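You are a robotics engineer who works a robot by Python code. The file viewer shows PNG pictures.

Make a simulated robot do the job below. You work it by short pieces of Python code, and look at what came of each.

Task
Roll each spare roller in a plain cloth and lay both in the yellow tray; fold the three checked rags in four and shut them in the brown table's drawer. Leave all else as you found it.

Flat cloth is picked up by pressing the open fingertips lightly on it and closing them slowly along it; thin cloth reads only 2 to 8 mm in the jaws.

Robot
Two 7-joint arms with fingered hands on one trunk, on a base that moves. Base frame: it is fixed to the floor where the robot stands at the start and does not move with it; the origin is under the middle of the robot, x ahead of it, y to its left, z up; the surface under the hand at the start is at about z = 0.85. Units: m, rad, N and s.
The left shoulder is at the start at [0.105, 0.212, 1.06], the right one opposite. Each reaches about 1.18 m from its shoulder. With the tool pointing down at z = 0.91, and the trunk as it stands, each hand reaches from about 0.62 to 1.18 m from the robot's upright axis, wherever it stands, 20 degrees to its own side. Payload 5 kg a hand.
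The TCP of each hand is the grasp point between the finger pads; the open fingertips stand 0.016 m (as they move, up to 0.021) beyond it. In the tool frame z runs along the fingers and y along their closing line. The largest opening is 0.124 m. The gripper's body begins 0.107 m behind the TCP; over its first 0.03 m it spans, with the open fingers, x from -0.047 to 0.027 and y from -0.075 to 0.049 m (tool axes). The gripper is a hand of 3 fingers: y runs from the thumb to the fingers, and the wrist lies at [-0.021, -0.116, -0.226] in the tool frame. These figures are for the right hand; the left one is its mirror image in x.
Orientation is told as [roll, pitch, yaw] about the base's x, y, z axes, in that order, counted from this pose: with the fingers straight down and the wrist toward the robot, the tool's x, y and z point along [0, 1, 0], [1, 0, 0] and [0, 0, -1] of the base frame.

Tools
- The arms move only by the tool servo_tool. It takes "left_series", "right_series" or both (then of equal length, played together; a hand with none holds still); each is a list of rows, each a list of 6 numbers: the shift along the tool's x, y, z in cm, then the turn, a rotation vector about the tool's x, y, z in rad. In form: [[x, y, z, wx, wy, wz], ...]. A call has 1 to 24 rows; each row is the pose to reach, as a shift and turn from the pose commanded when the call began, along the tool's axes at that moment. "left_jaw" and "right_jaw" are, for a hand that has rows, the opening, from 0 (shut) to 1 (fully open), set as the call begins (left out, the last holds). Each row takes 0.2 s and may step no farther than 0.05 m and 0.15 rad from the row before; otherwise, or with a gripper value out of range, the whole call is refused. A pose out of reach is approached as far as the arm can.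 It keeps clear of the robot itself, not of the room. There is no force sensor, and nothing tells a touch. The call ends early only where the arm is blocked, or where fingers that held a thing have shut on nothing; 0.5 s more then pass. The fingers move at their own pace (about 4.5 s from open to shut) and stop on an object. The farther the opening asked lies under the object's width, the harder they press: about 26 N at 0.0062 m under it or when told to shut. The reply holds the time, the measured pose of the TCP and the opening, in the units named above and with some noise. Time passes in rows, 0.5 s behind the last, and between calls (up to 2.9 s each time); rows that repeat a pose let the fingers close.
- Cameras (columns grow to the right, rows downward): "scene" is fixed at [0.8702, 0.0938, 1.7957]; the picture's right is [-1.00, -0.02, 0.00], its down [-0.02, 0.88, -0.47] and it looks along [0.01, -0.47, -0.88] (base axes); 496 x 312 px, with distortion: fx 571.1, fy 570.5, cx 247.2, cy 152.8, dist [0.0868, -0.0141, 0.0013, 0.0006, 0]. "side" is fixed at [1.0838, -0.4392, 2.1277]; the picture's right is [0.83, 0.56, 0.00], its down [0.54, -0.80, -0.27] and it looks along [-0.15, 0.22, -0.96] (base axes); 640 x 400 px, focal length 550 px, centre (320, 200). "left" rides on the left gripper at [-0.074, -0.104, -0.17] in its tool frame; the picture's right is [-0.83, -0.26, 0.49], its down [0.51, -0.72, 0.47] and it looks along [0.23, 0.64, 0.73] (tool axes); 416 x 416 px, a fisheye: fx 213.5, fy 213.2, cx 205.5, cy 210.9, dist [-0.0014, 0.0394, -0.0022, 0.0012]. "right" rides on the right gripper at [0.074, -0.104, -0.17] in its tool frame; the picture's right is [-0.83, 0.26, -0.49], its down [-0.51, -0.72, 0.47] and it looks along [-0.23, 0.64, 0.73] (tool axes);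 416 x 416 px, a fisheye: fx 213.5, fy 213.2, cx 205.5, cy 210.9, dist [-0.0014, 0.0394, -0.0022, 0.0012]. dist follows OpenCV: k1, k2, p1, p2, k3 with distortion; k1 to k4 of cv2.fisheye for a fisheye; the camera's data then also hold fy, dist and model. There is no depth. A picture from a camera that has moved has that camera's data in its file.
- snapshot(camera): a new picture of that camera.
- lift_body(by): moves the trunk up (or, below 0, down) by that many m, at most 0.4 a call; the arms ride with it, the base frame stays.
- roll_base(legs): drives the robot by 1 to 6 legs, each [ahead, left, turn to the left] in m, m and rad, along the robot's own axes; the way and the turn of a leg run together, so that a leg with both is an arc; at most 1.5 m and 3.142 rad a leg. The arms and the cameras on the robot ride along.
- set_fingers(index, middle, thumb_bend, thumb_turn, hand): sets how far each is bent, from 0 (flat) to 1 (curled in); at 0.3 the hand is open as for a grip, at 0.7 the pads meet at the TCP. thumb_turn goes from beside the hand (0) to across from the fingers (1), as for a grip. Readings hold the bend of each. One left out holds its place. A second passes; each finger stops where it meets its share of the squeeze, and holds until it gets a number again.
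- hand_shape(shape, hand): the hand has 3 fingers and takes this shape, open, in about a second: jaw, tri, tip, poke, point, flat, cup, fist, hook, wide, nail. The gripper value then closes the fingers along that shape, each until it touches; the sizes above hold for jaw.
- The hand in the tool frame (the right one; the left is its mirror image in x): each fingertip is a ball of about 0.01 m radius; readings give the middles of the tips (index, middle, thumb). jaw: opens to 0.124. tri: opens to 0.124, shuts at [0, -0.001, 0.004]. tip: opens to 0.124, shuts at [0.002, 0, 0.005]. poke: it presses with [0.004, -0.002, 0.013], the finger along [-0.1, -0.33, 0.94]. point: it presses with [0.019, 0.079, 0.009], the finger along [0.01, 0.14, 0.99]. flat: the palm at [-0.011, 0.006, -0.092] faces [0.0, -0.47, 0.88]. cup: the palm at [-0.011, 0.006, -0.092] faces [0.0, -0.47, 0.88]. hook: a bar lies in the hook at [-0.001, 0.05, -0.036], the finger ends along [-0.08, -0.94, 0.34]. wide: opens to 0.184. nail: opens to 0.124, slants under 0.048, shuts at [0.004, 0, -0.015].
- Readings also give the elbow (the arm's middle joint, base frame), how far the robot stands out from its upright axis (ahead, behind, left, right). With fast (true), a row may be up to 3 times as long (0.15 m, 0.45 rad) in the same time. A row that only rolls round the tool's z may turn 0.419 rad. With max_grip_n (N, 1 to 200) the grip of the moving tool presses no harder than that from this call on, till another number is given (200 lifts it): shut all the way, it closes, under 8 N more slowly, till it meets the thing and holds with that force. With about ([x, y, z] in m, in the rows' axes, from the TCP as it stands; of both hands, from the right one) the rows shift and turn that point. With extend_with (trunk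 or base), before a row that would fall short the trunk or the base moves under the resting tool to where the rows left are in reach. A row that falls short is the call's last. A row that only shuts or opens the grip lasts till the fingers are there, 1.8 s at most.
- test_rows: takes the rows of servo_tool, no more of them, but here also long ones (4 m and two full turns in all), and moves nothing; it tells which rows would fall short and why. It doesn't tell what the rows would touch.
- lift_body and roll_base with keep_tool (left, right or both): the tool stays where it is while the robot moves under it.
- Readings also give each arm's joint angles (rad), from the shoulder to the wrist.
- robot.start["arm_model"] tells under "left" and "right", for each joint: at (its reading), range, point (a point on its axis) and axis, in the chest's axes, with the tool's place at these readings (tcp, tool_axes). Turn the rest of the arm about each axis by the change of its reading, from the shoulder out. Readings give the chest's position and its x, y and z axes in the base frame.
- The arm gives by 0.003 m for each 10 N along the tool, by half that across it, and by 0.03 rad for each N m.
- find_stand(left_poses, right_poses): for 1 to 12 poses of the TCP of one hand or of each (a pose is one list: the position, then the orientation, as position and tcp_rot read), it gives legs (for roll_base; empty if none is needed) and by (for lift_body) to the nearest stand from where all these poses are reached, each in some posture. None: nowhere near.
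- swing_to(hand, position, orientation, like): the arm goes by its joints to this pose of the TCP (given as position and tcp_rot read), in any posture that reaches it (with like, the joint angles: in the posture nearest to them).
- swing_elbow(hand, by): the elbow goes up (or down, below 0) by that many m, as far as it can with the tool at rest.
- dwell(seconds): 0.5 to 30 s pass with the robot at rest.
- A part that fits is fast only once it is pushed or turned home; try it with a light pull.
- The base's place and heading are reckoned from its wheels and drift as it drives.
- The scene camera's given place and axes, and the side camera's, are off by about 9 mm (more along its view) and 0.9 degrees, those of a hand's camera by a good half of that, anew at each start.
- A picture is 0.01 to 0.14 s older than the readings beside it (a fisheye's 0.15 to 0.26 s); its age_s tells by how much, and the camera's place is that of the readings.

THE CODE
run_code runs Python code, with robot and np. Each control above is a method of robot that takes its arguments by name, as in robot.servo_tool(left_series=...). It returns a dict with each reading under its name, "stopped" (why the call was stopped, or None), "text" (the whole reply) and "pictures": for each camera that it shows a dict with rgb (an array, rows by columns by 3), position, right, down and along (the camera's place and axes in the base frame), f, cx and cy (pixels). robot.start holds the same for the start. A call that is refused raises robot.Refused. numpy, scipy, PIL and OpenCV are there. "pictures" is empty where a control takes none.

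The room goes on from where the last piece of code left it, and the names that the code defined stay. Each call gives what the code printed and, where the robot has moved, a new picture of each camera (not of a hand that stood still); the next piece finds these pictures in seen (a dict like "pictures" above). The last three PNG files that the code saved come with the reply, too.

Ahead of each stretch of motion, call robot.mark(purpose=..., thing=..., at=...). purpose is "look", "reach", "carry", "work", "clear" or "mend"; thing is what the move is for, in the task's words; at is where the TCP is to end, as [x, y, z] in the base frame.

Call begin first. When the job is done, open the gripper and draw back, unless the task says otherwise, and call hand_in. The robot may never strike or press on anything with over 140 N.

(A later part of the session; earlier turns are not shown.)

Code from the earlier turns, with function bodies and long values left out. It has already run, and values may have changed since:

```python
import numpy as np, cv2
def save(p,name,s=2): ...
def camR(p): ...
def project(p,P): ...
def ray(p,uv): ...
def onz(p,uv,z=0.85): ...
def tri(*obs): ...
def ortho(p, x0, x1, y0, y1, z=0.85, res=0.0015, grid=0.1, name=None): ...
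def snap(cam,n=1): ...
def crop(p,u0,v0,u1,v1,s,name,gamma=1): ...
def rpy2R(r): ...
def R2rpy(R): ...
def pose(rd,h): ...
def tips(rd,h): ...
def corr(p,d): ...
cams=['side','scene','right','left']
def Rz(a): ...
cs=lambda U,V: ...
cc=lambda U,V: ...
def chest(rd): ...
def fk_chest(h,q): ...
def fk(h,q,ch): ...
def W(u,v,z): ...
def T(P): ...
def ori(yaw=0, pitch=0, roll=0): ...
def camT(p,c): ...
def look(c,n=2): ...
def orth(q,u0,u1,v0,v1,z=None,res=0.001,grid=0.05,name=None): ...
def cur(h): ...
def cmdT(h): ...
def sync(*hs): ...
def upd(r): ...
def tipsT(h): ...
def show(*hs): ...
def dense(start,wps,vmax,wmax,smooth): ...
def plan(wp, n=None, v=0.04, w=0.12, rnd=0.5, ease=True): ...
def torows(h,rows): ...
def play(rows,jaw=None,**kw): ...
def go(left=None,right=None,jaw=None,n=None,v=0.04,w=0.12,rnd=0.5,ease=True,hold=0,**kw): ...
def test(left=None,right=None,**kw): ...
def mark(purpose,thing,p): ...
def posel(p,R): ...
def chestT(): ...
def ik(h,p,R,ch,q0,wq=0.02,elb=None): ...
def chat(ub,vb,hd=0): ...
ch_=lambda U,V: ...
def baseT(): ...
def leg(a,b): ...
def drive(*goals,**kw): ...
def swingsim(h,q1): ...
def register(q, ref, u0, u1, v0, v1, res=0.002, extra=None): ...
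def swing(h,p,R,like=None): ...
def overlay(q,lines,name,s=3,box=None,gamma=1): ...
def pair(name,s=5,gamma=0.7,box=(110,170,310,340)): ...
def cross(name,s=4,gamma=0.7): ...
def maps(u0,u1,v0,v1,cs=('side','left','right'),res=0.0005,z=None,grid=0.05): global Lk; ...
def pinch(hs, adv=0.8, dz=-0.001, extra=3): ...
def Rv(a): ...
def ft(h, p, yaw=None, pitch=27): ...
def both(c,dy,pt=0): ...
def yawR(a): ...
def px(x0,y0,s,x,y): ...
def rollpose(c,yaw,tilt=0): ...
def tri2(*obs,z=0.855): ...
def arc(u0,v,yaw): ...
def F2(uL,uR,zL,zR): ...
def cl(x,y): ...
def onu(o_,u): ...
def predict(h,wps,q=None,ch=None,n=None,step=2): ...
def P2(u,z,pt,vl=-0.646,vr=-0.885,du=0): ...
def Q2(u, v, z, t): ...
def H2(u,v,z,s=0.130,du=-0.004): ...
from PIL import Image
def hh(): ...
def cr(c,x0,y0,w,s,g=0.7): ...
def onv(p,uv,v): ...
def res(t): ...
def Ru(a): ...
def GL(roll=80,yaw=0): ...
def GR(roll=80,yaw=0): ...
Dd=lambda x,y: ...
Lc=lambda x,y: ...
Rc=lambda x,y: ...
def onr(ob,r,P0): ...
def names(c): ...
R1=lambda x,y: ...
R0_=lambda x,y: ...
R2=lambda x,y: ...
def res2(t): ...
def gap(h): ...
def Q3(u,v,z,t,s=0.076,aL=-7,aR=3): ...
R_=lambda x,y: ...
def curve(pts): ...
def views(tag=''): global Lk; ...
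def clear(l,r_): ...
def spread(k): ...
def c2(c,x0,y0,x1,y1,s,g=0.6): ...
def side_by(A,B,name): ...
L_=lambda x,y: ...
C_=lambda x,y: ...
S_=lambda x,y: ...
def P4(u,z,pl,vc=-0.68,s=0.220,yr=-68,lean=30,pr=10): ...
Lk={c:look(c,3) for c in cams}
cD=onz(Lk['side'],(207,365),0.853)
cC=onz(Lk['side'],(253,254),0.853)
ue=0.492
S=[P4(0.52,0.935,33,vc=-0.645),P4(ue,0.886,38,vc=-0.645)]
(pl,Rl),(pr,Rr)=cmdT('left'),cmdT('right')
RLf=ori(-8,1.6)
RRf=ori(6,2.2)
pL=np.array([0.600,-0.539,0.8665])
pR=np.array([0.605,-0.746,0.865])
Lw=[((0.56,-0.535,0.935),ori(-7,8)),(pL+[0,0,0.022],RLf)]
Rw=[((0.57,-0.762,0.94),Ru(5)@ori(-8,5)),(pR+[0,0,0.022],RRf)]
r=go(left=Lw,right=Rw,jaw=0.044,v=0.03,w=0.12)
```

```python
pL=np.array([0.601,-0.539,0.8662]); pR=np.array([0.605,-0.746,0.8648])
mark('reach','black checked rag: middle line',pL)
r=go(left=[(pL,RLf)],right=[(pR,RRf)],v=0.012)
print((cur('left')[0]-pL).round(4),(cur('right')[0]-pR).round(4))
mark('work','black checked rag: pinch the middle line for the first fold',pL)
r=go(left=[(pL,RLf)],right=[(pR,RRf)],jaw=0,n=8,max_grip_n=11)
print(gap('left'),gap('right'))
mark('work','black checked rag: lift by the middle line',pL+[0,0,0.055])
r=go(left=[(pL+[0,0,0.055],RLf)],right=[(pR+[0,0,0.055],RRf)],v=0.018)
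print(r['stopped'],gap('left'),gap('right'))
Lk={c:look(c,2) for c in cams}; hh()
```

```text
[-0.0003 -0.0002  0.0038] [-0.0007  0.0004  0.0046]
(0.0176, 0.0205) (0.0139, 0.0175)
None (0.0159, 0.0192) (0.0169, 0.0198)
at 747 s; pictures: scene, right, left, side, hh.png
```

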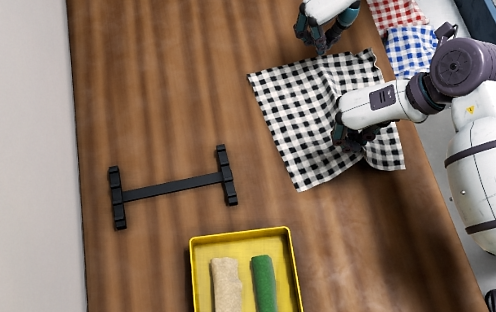

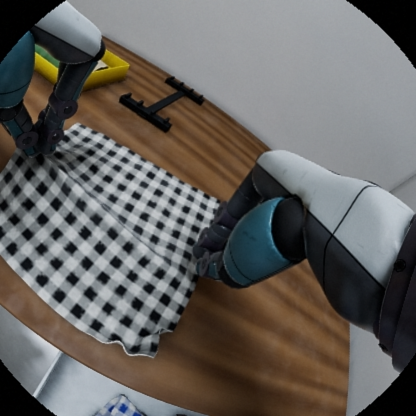

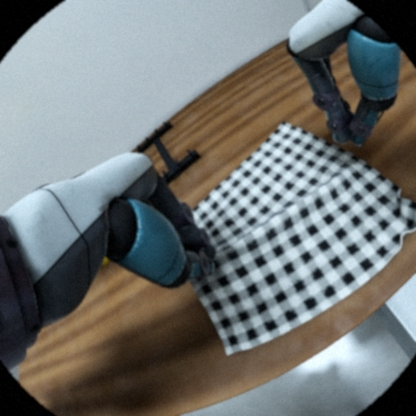

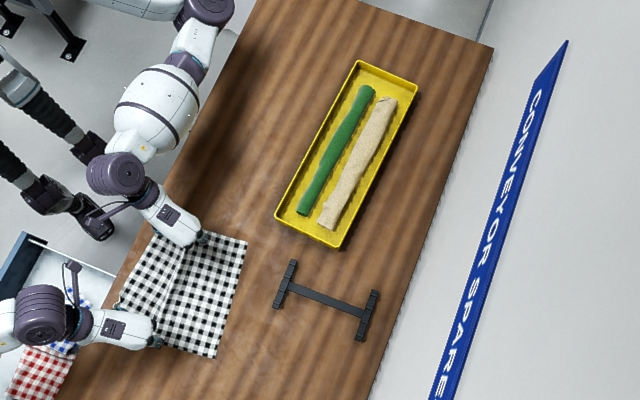

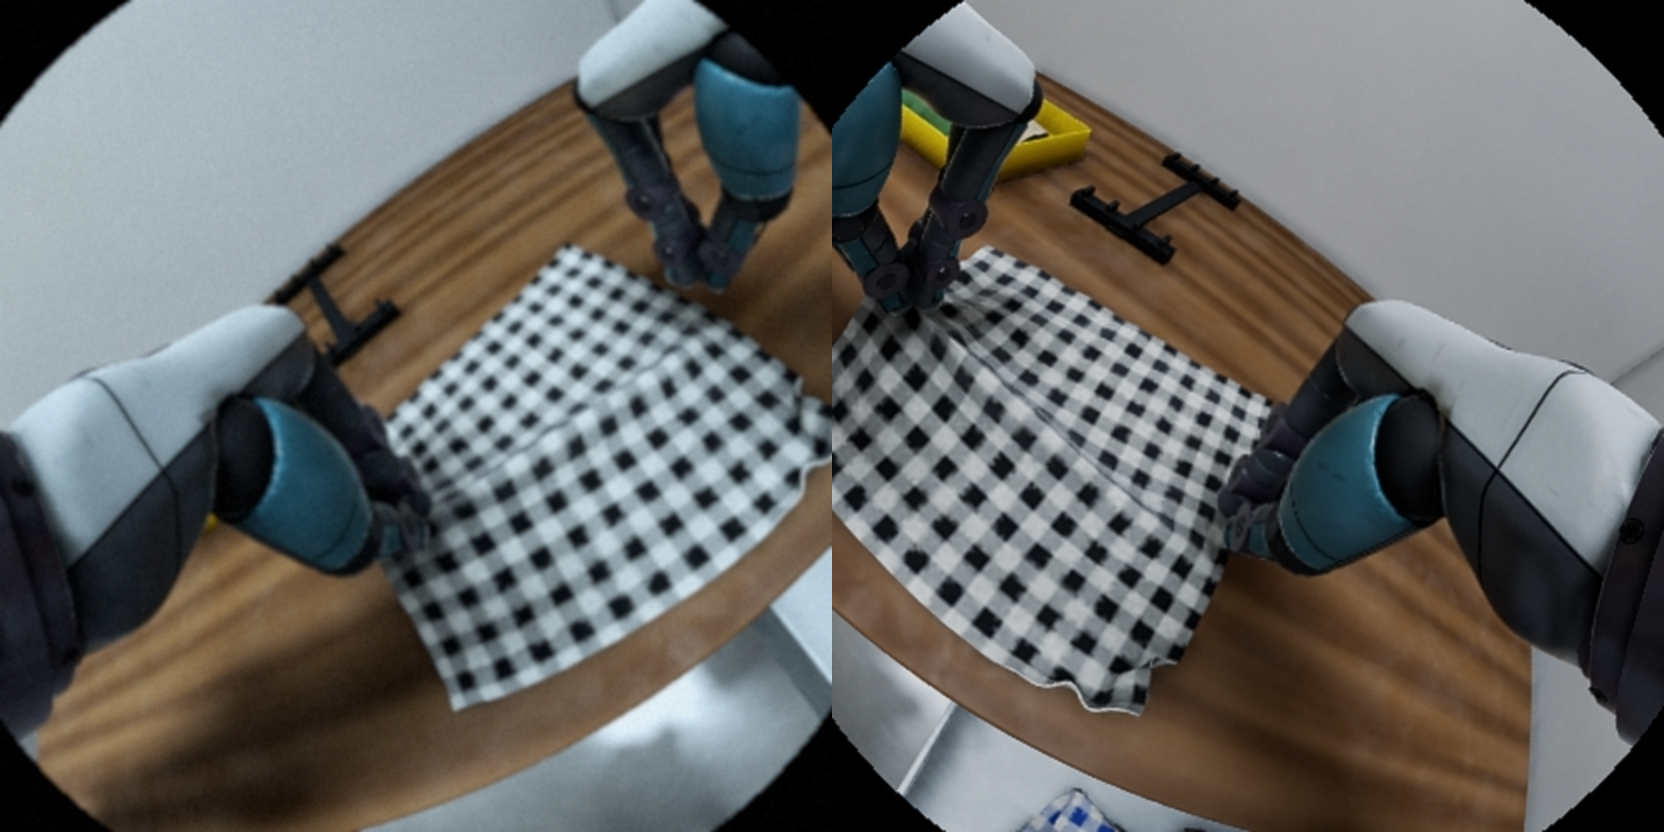

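```python
show('right')
maps(0.44,0.78,-0.84,-0.44,cs=('left','right'),res=0.0004)
side_by(c2('scene',240,20,420,200,6,0.8),c2('side',100,210,270,380,6,0.8),'a.png')
Image.open('a.png').save('z.png')
```

```text
right T [ 0.6049 -0.7457  0.9216] rpy [-0.1 -2.3  6. ] err mm [-0.1  0.3  1.8] rot [-0.002 -0.002 -0.   ] w 0.0 bend [0.69, 0.71, 0.7, 1.0] 
   q [1.545, 0.796, -1.464, 1.887, 0.803, -0.972, 0.798] elbow [ 0.135 -1.05   1.185] tips [[0.008, 0.0033, 0.005], [-0.0152, 0.0054, 0.0047], [-0.0026, -0.0099, 0.0048]]
at 750 s; pictures: o0.png, o1.png
```

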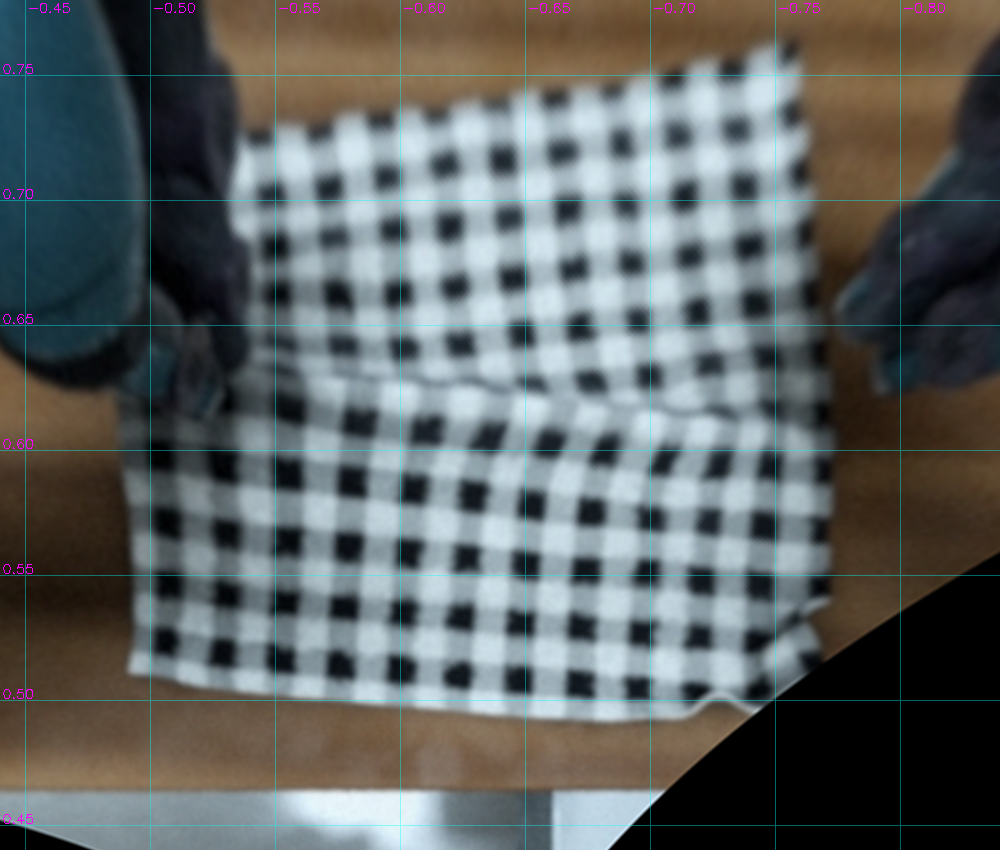

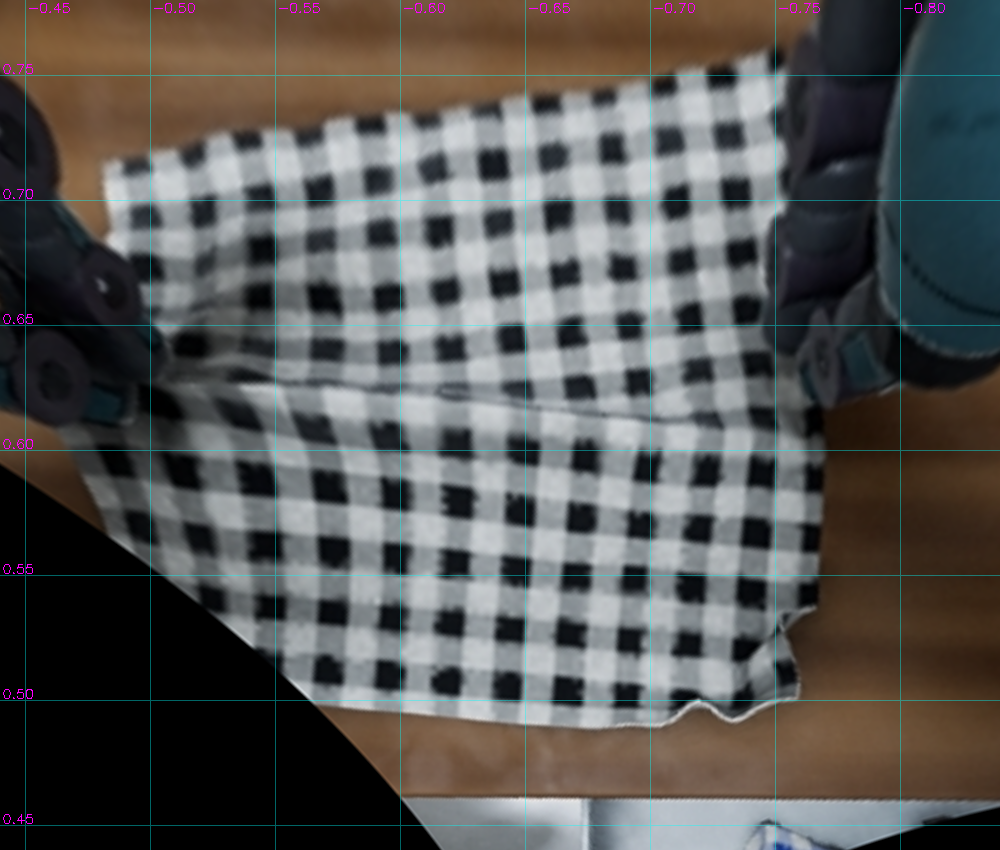

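```python
RRf=ori(6,1.4); pR=np.array([0.618,-0.742,0.863])
mark('mend','black checked rag: pinch the middle line',pR)
r=go(right=[(pR+[-0.004,0,0.03],RRf),(pR+[0,0,0.014],RRf)],jaw=0.046,n=7)
r=go(right=[(pR,RRf)],v=0.012)
print((cur('right')[0]-pR).round(4)); show('right')
r=go(right=[(pR,RRf)],jaw=0,n=8,max_grip_n=11)
print(gap('left'),gap('right')); show('right')
maps(0.44,0.78,-0.84,-0.44,cs=('right',),res=0.0004)
side_by(cr('left',270,50,145,7,0.7),cr('right',140,200,125,8,0.6),'z.png')
```

```text
[-0.      0.0007  0.0058]
right T [ 0.618  -0.7413  0.8688] rpy [-0.  -1.4  6. ] err mm [-0.   0.7  5.8] rot [ 0.    -0.001  0.001] w 0.0472 bend [0.55, 0.55, 0.54, 1.0] 
   q [1.494, 0.745, -1.492, 1.796, 0.761, -0.916, 0.792] elbow [ 0.148 -1.035  1.161] tips [[0.0082, 0.033, 0.0051], [-0.0159, 0.0316, 0.0059], [-0.0012, -0.034, 0.003]]
(0.0159, 0.0192) (0.0191, 0.0216)
right T [ 0.6173 -0.7414  0.8686] rpy [-0.  -1.4  6. ] err mm [-0.7  0.6  5.6] rot [ 0.    -0.001  0.001] w 0.0 bend [0.71, 0.71, 0.69, 1.0] 
   q [1.494, 0.747, -1.492, 1.796, 0.761, -0.916, 0.794] elbow [ 0.148 -1.035  1.161] tips [[0.0097, 0.0033, 0.0045], [-0.016, 0.0023, 0.005], [-0.0006, -0.0128, 0.0043]]
at 756 s; pictures: scene, right, side, o0.png
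```

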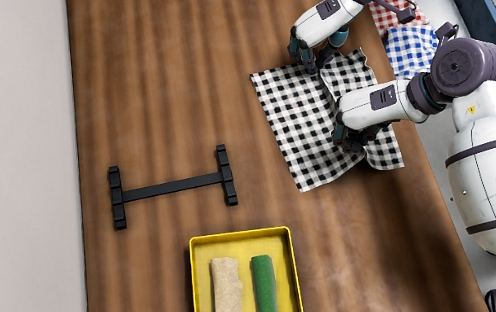

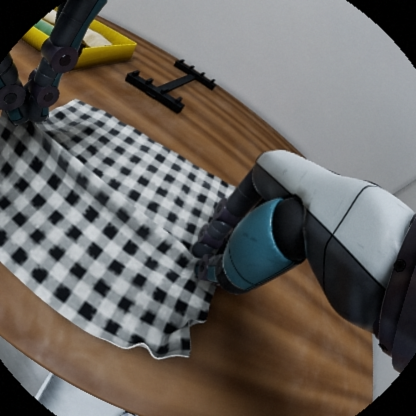

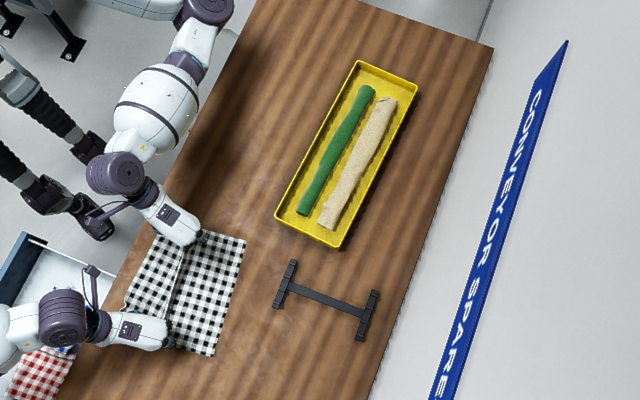

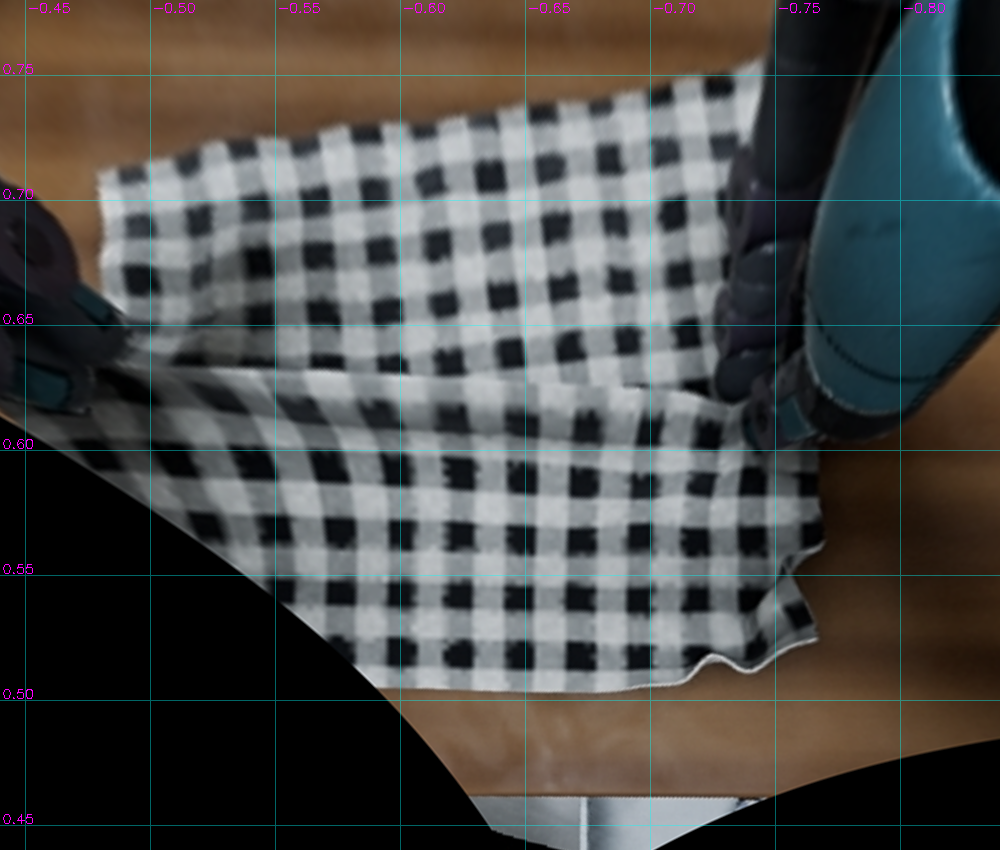

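```python
mark('work','black checked rag: lift by the middle line',(0.605,-0.539,0.96))
r=go(left=[((0.603,-0.539,0.925),RLf),((0.605,-0.539,0.965),RLf)],right=[((0.613,-0.743,0.915),RRf),((0.607,-0.744,0.965),RRf)],v=0.018)
print(r['stopped'],gap('left'),gap('right'))
Lk={c:look(c,2) for c in cams}; hh()
```

```text
None (0.0159, 0.0192) (0.0191, 0.0216)
at 759 s; pictures: scene, right, left, side, hh.png
```

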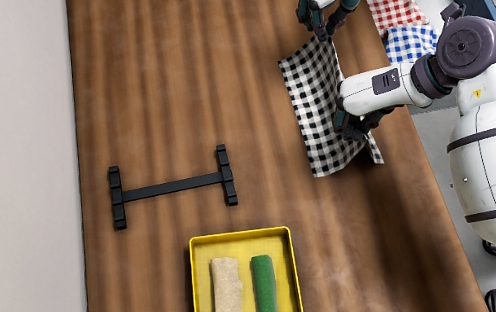

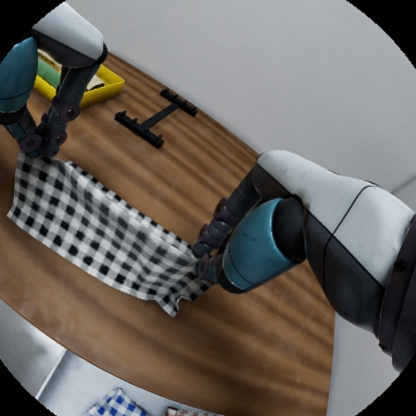

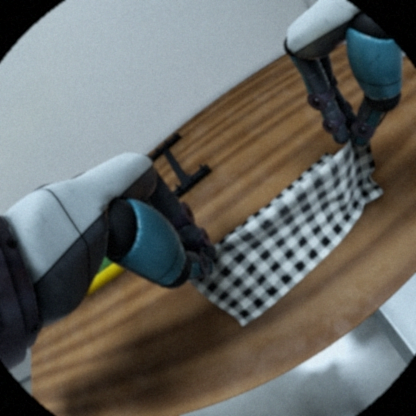

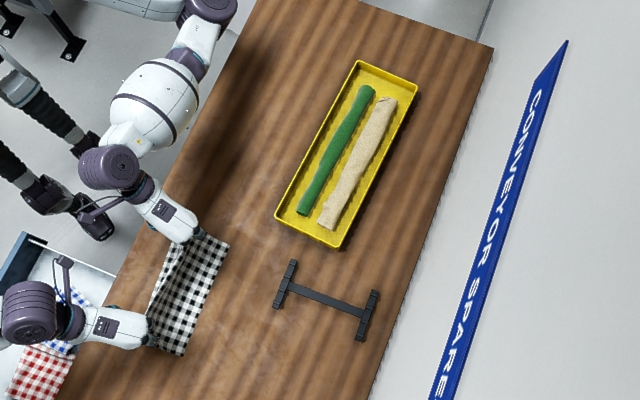

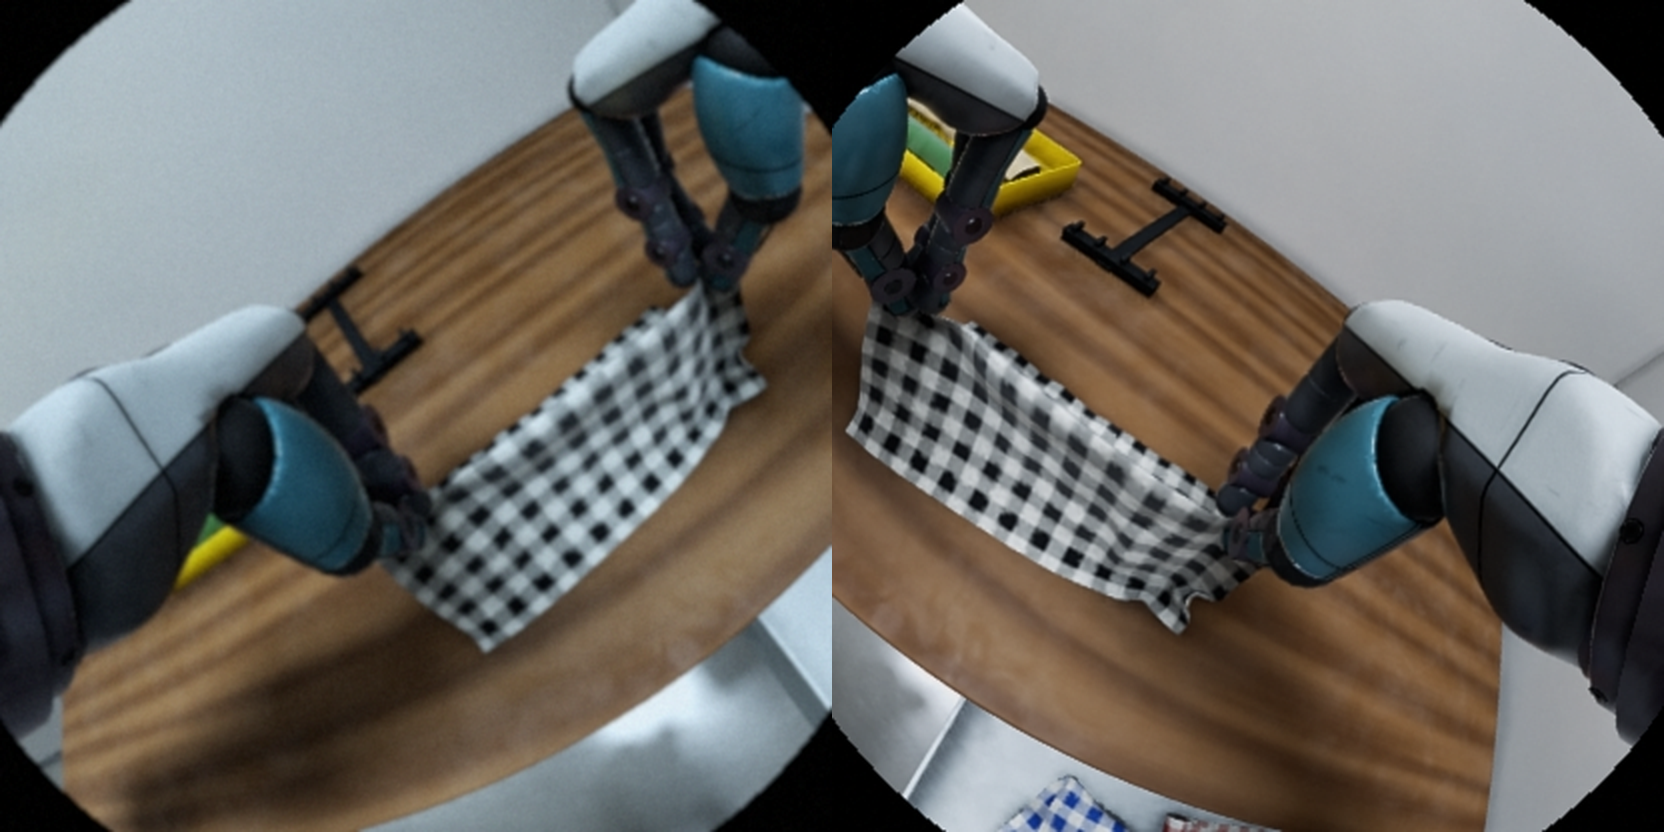

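```python
mark('work','black checked rag: lift by the middle line',(0.565,-0.539,1.022))
r=go(left=[((0.60,-0.539,1.015),RLf),((0.565,-0.539,1.022),RLf)],right=[((0.60,-0.746,1.015),RRf),((0.565,-0.747,1.022),RRf)],v=0.018)
print(r['stopped'],gap('left'),gap('right'))
Lk={c:look(c,3) for c in cams}
side_by(cr('left',180,110,220,4,0.7),cr('right',0,130,220,4,0.6),'z.png')
side_by(c2('scene',270,0,420,180,5,0.7),c2('side',90,200,240,380,5,0.7),'y.png')
Image.open('z.png').save('z1.png'); Image.open('y.png').save('y1.png')
```

```text
None (0.0159, 0.0192) (0.0191, 0.0216)
at 761 s; pictures: scene, right, left, side, y.png, z1.png, y1.png
```

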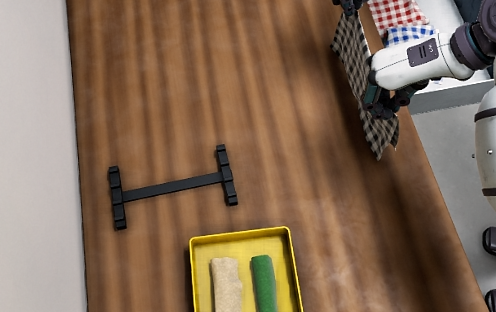

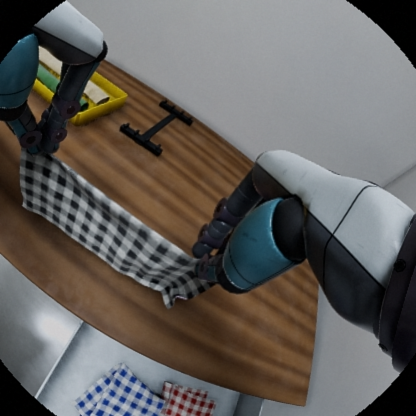

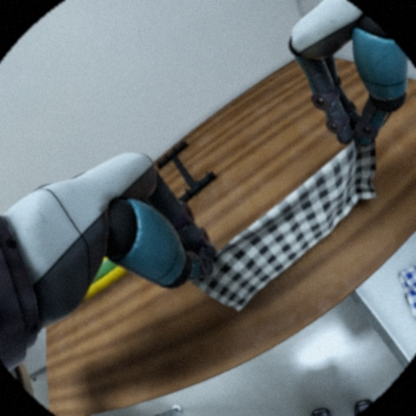

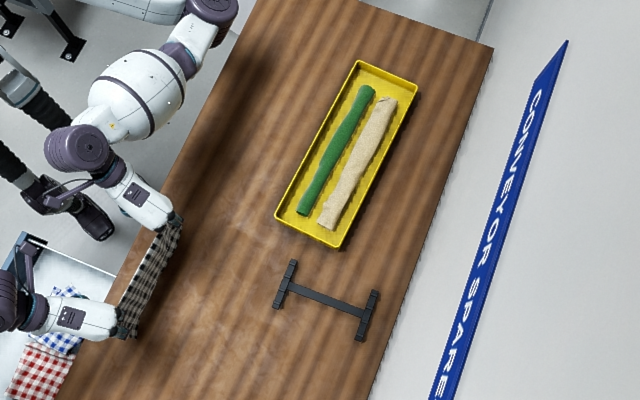

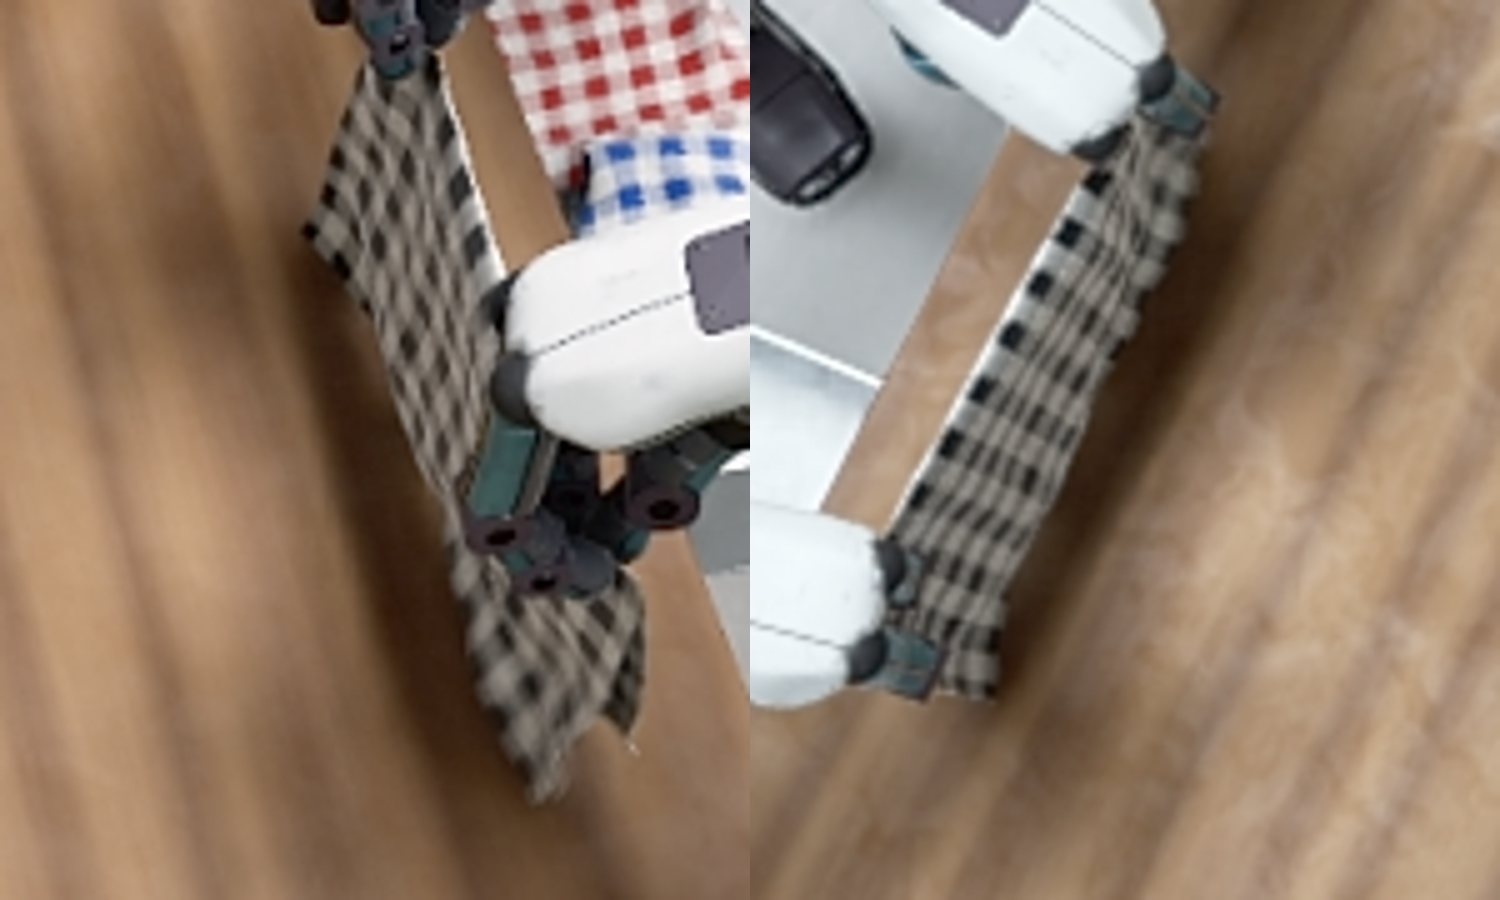

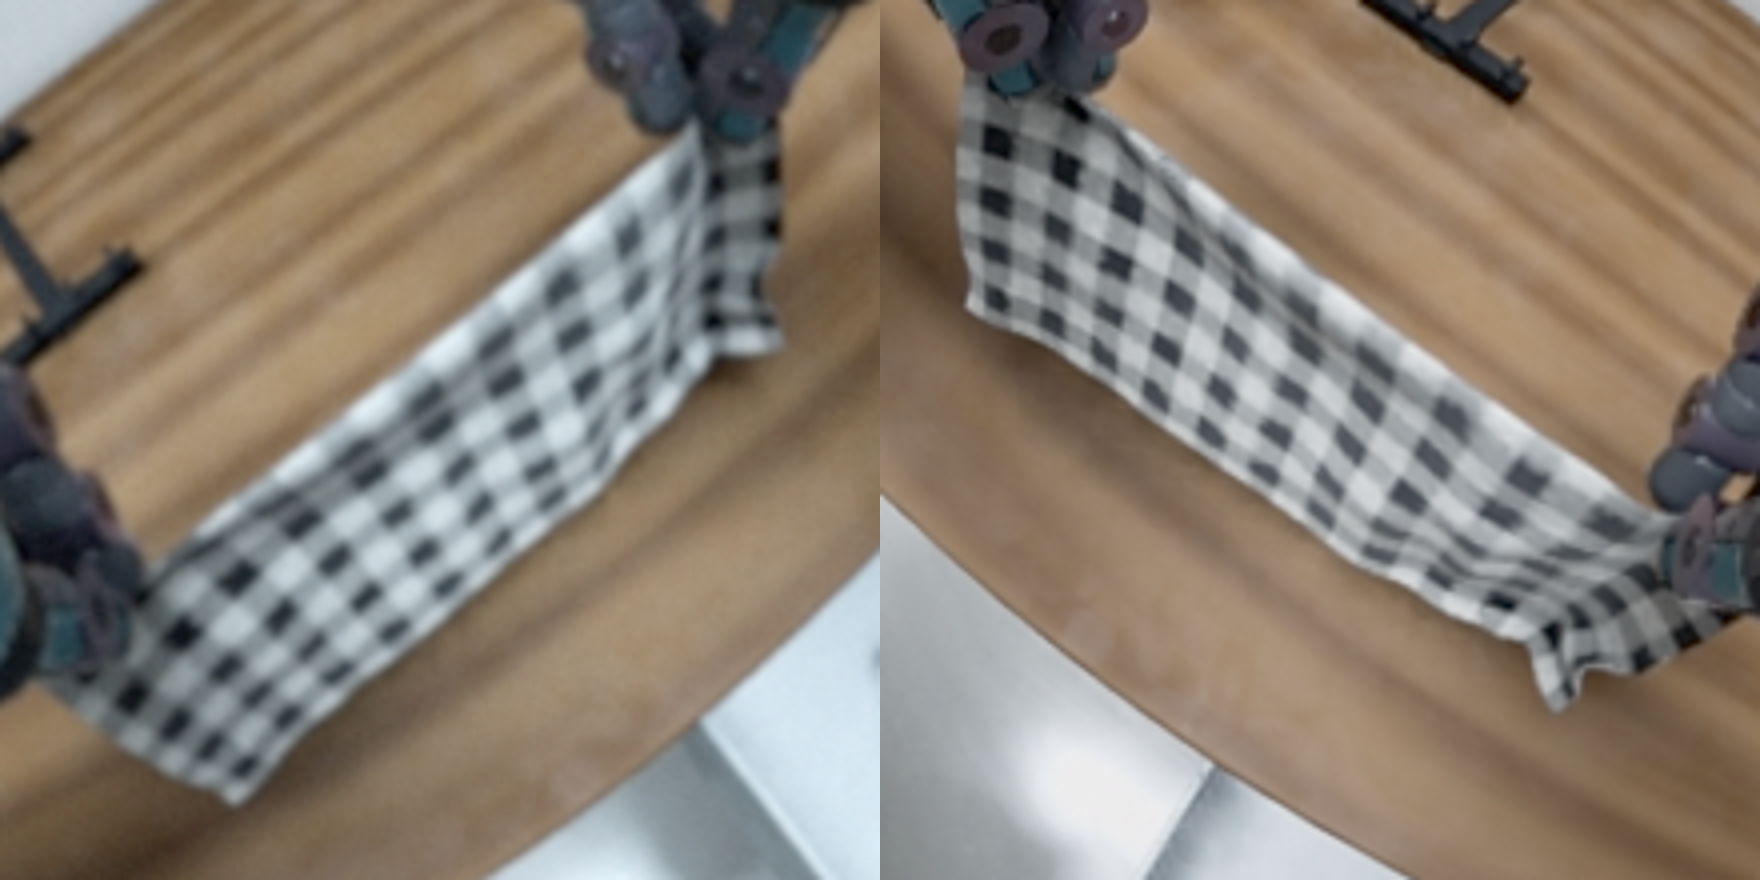

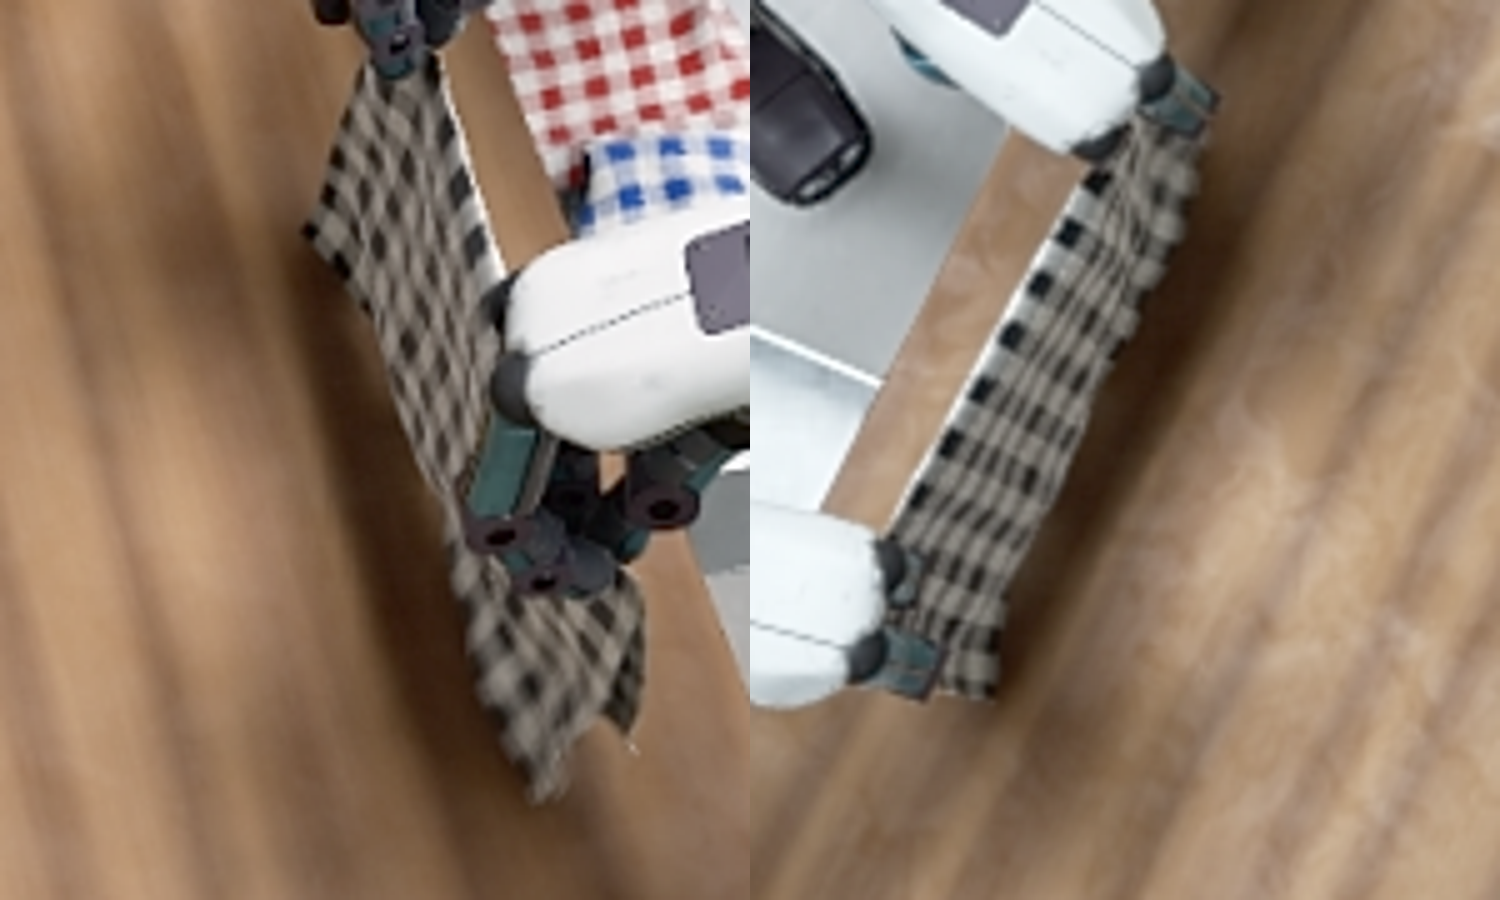

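```python
L_=lambda x,y:(Lk['left'],px(180,110,4,x,y)); R_=lambda x,y:(Lk['right'],px(0,130,4,x-880,y))
C_=lambda x,y:(Lk['scene'],px(270,0,5,x,y)); S_=lambda x,y:(Lk['side'],px(90,200,5,x-750,y))
print('near-left',tri(L_(235,805),R_(967,305)),tri(L_(235,805),C_(633,750)))
print('near-right',tri(L_(782,345),R_(1558,715)))
print('far-right',tri(C_(303,232),S_(997,697)))
print('far-left',tri(C_(540,802),S_(1210,130)),onv(*C_(540,802),-0.507) if 'onv' in globals() else None)
```

```text
near-left (array([ 0.5253, -0.5157,  0.9093]), [0.0008, 0.0008]) (array([ 0.5287, -0.5117,  0.898 ]), [0.0008, 0.0008])
near-right (array([ 0.5314, -0.7649,  0.9114]), [0.0013, 0.0013])
far-right (array([ 0.5769, -0.7769,  0.873 ]), [0.0037, 0.0037])
far-left (array([ 0.5571, -0.5095,  0.8725]), [0.0005, 0.0005]) [ 0.5594 -0.507   0.8779]
at 761 s; pictures: none, as the robot has not moved
```

```python
def P5(u,z,t,vc=-0.643,s=0.208,du=0.0):
    return ((u-du/2,vc+s/2,z),Rv(-t)@RLf),((u+du/2,vc-s/2,z),Rv(-t)@RRf)
S=[P5(0.560,1.003,0),P5(0.574,0.991,-2),P5(0.596,0.967,-6)]
mark('work','black checked rag: lay the first fold',(0.596,-0.539,0.967))
r=go(left=[s[0] for s in S],right=[s[1] for s in S],v=0.010)
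print(r['stopped'],gap('left'),gap('right'))
maps(0.46,0.78,-0.84,-0.44,cs=('left','right'),res=0.0004)
side_by(c2('scene',270,0,420,180,6,0.7),c2('side',90,200,240,380,6,0.7),'y2.png')
```

```text
None (0.0159, 0.0192) (0.0178, 0.0207)
at 764 s; pictures: scene, right, left, side, o0.png, o1.png, y2.png
```

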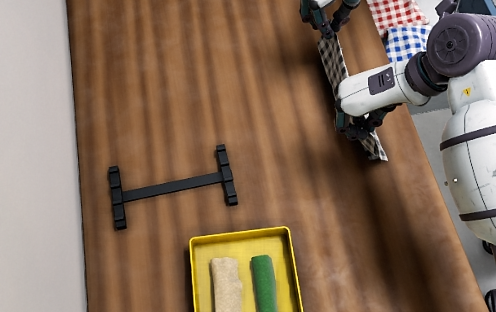

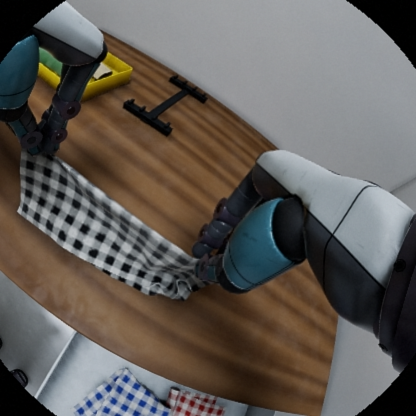

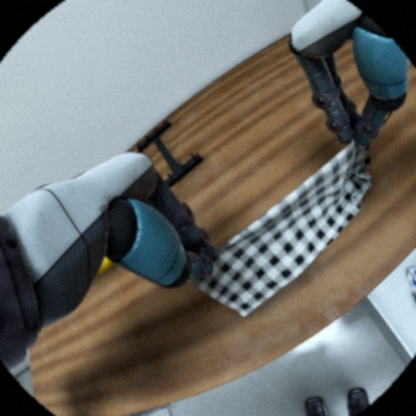

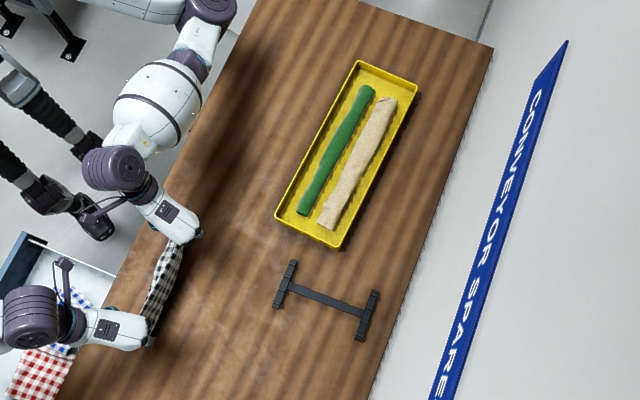

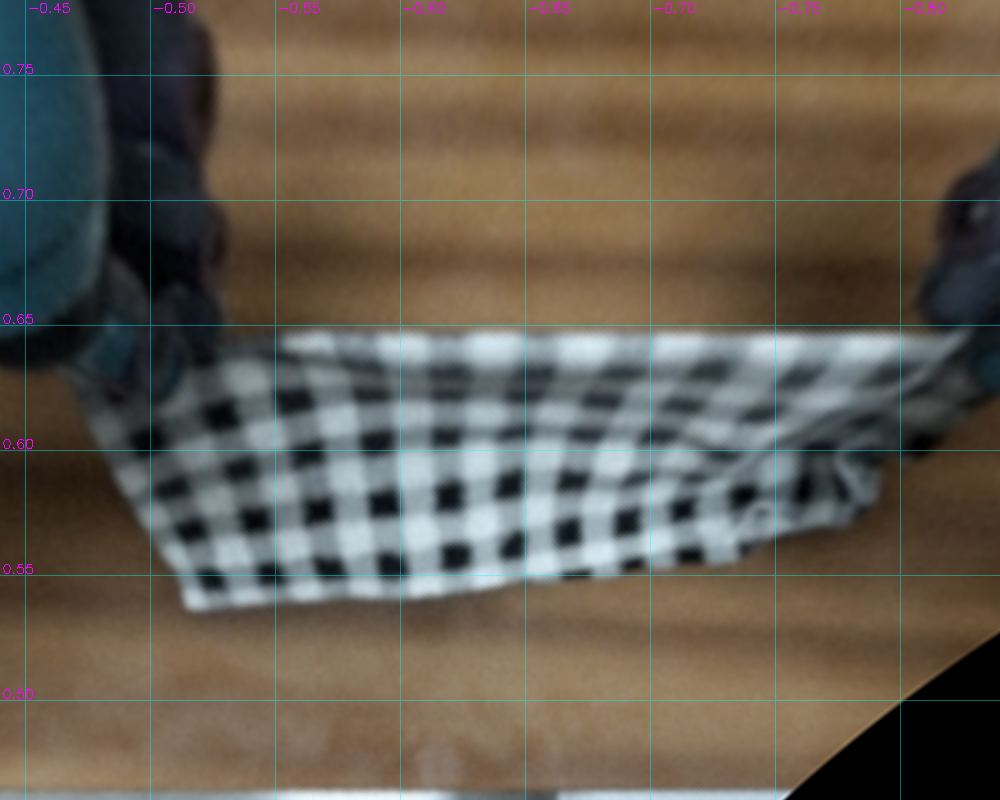

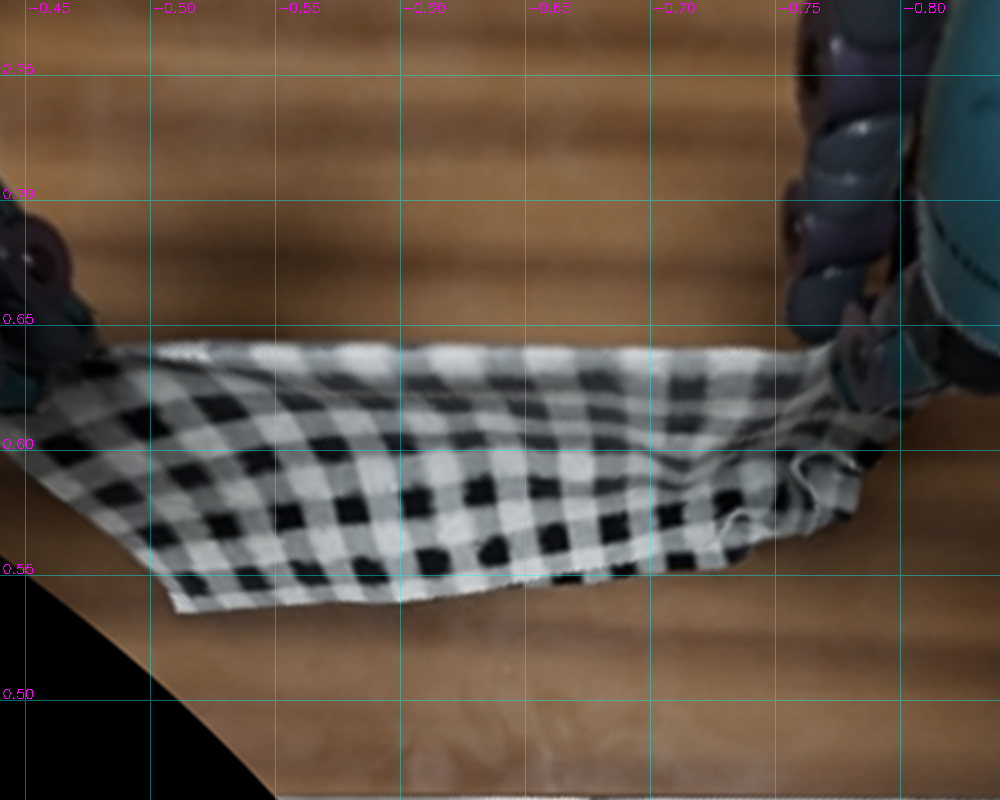

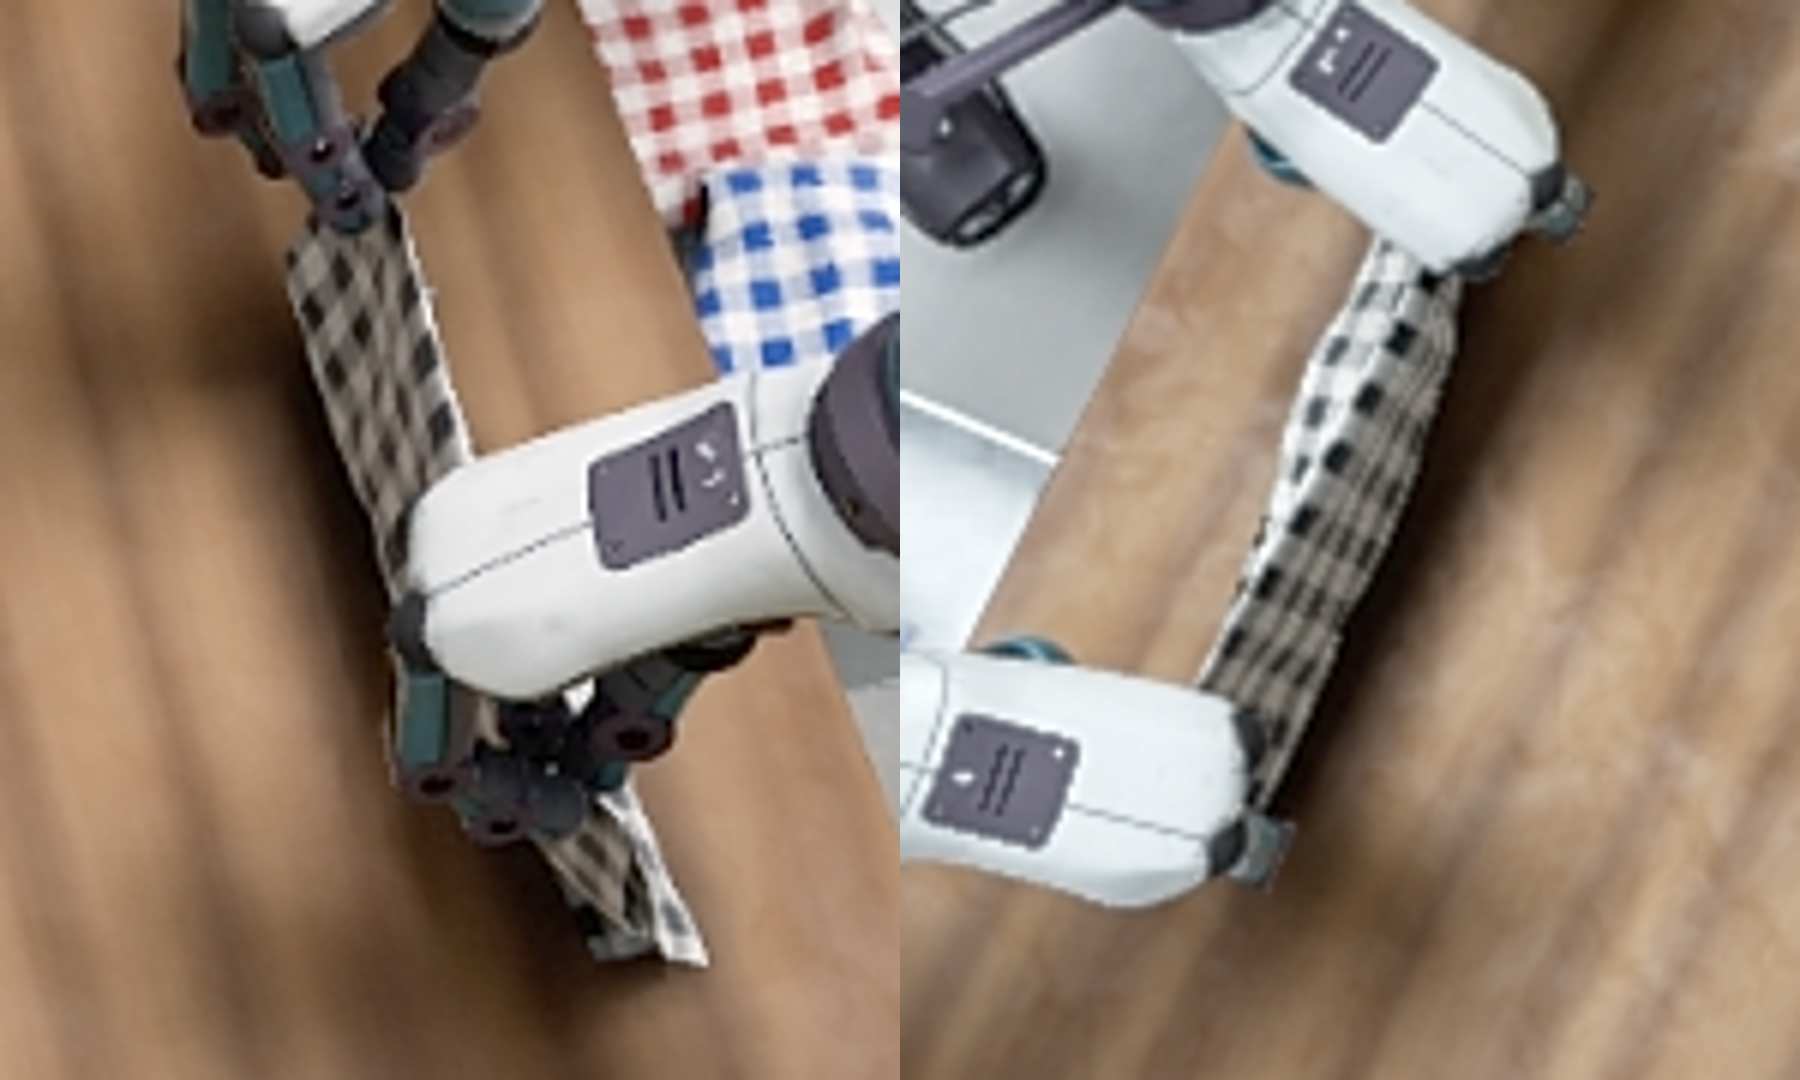

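```python
Lk={c:look(c,8) for c in ('scene','side','left','right')}
c2('scene',345,120,400,175,18,0.5).save('y3.png')
```

```text
at 764 s; pictures: y3.png
```

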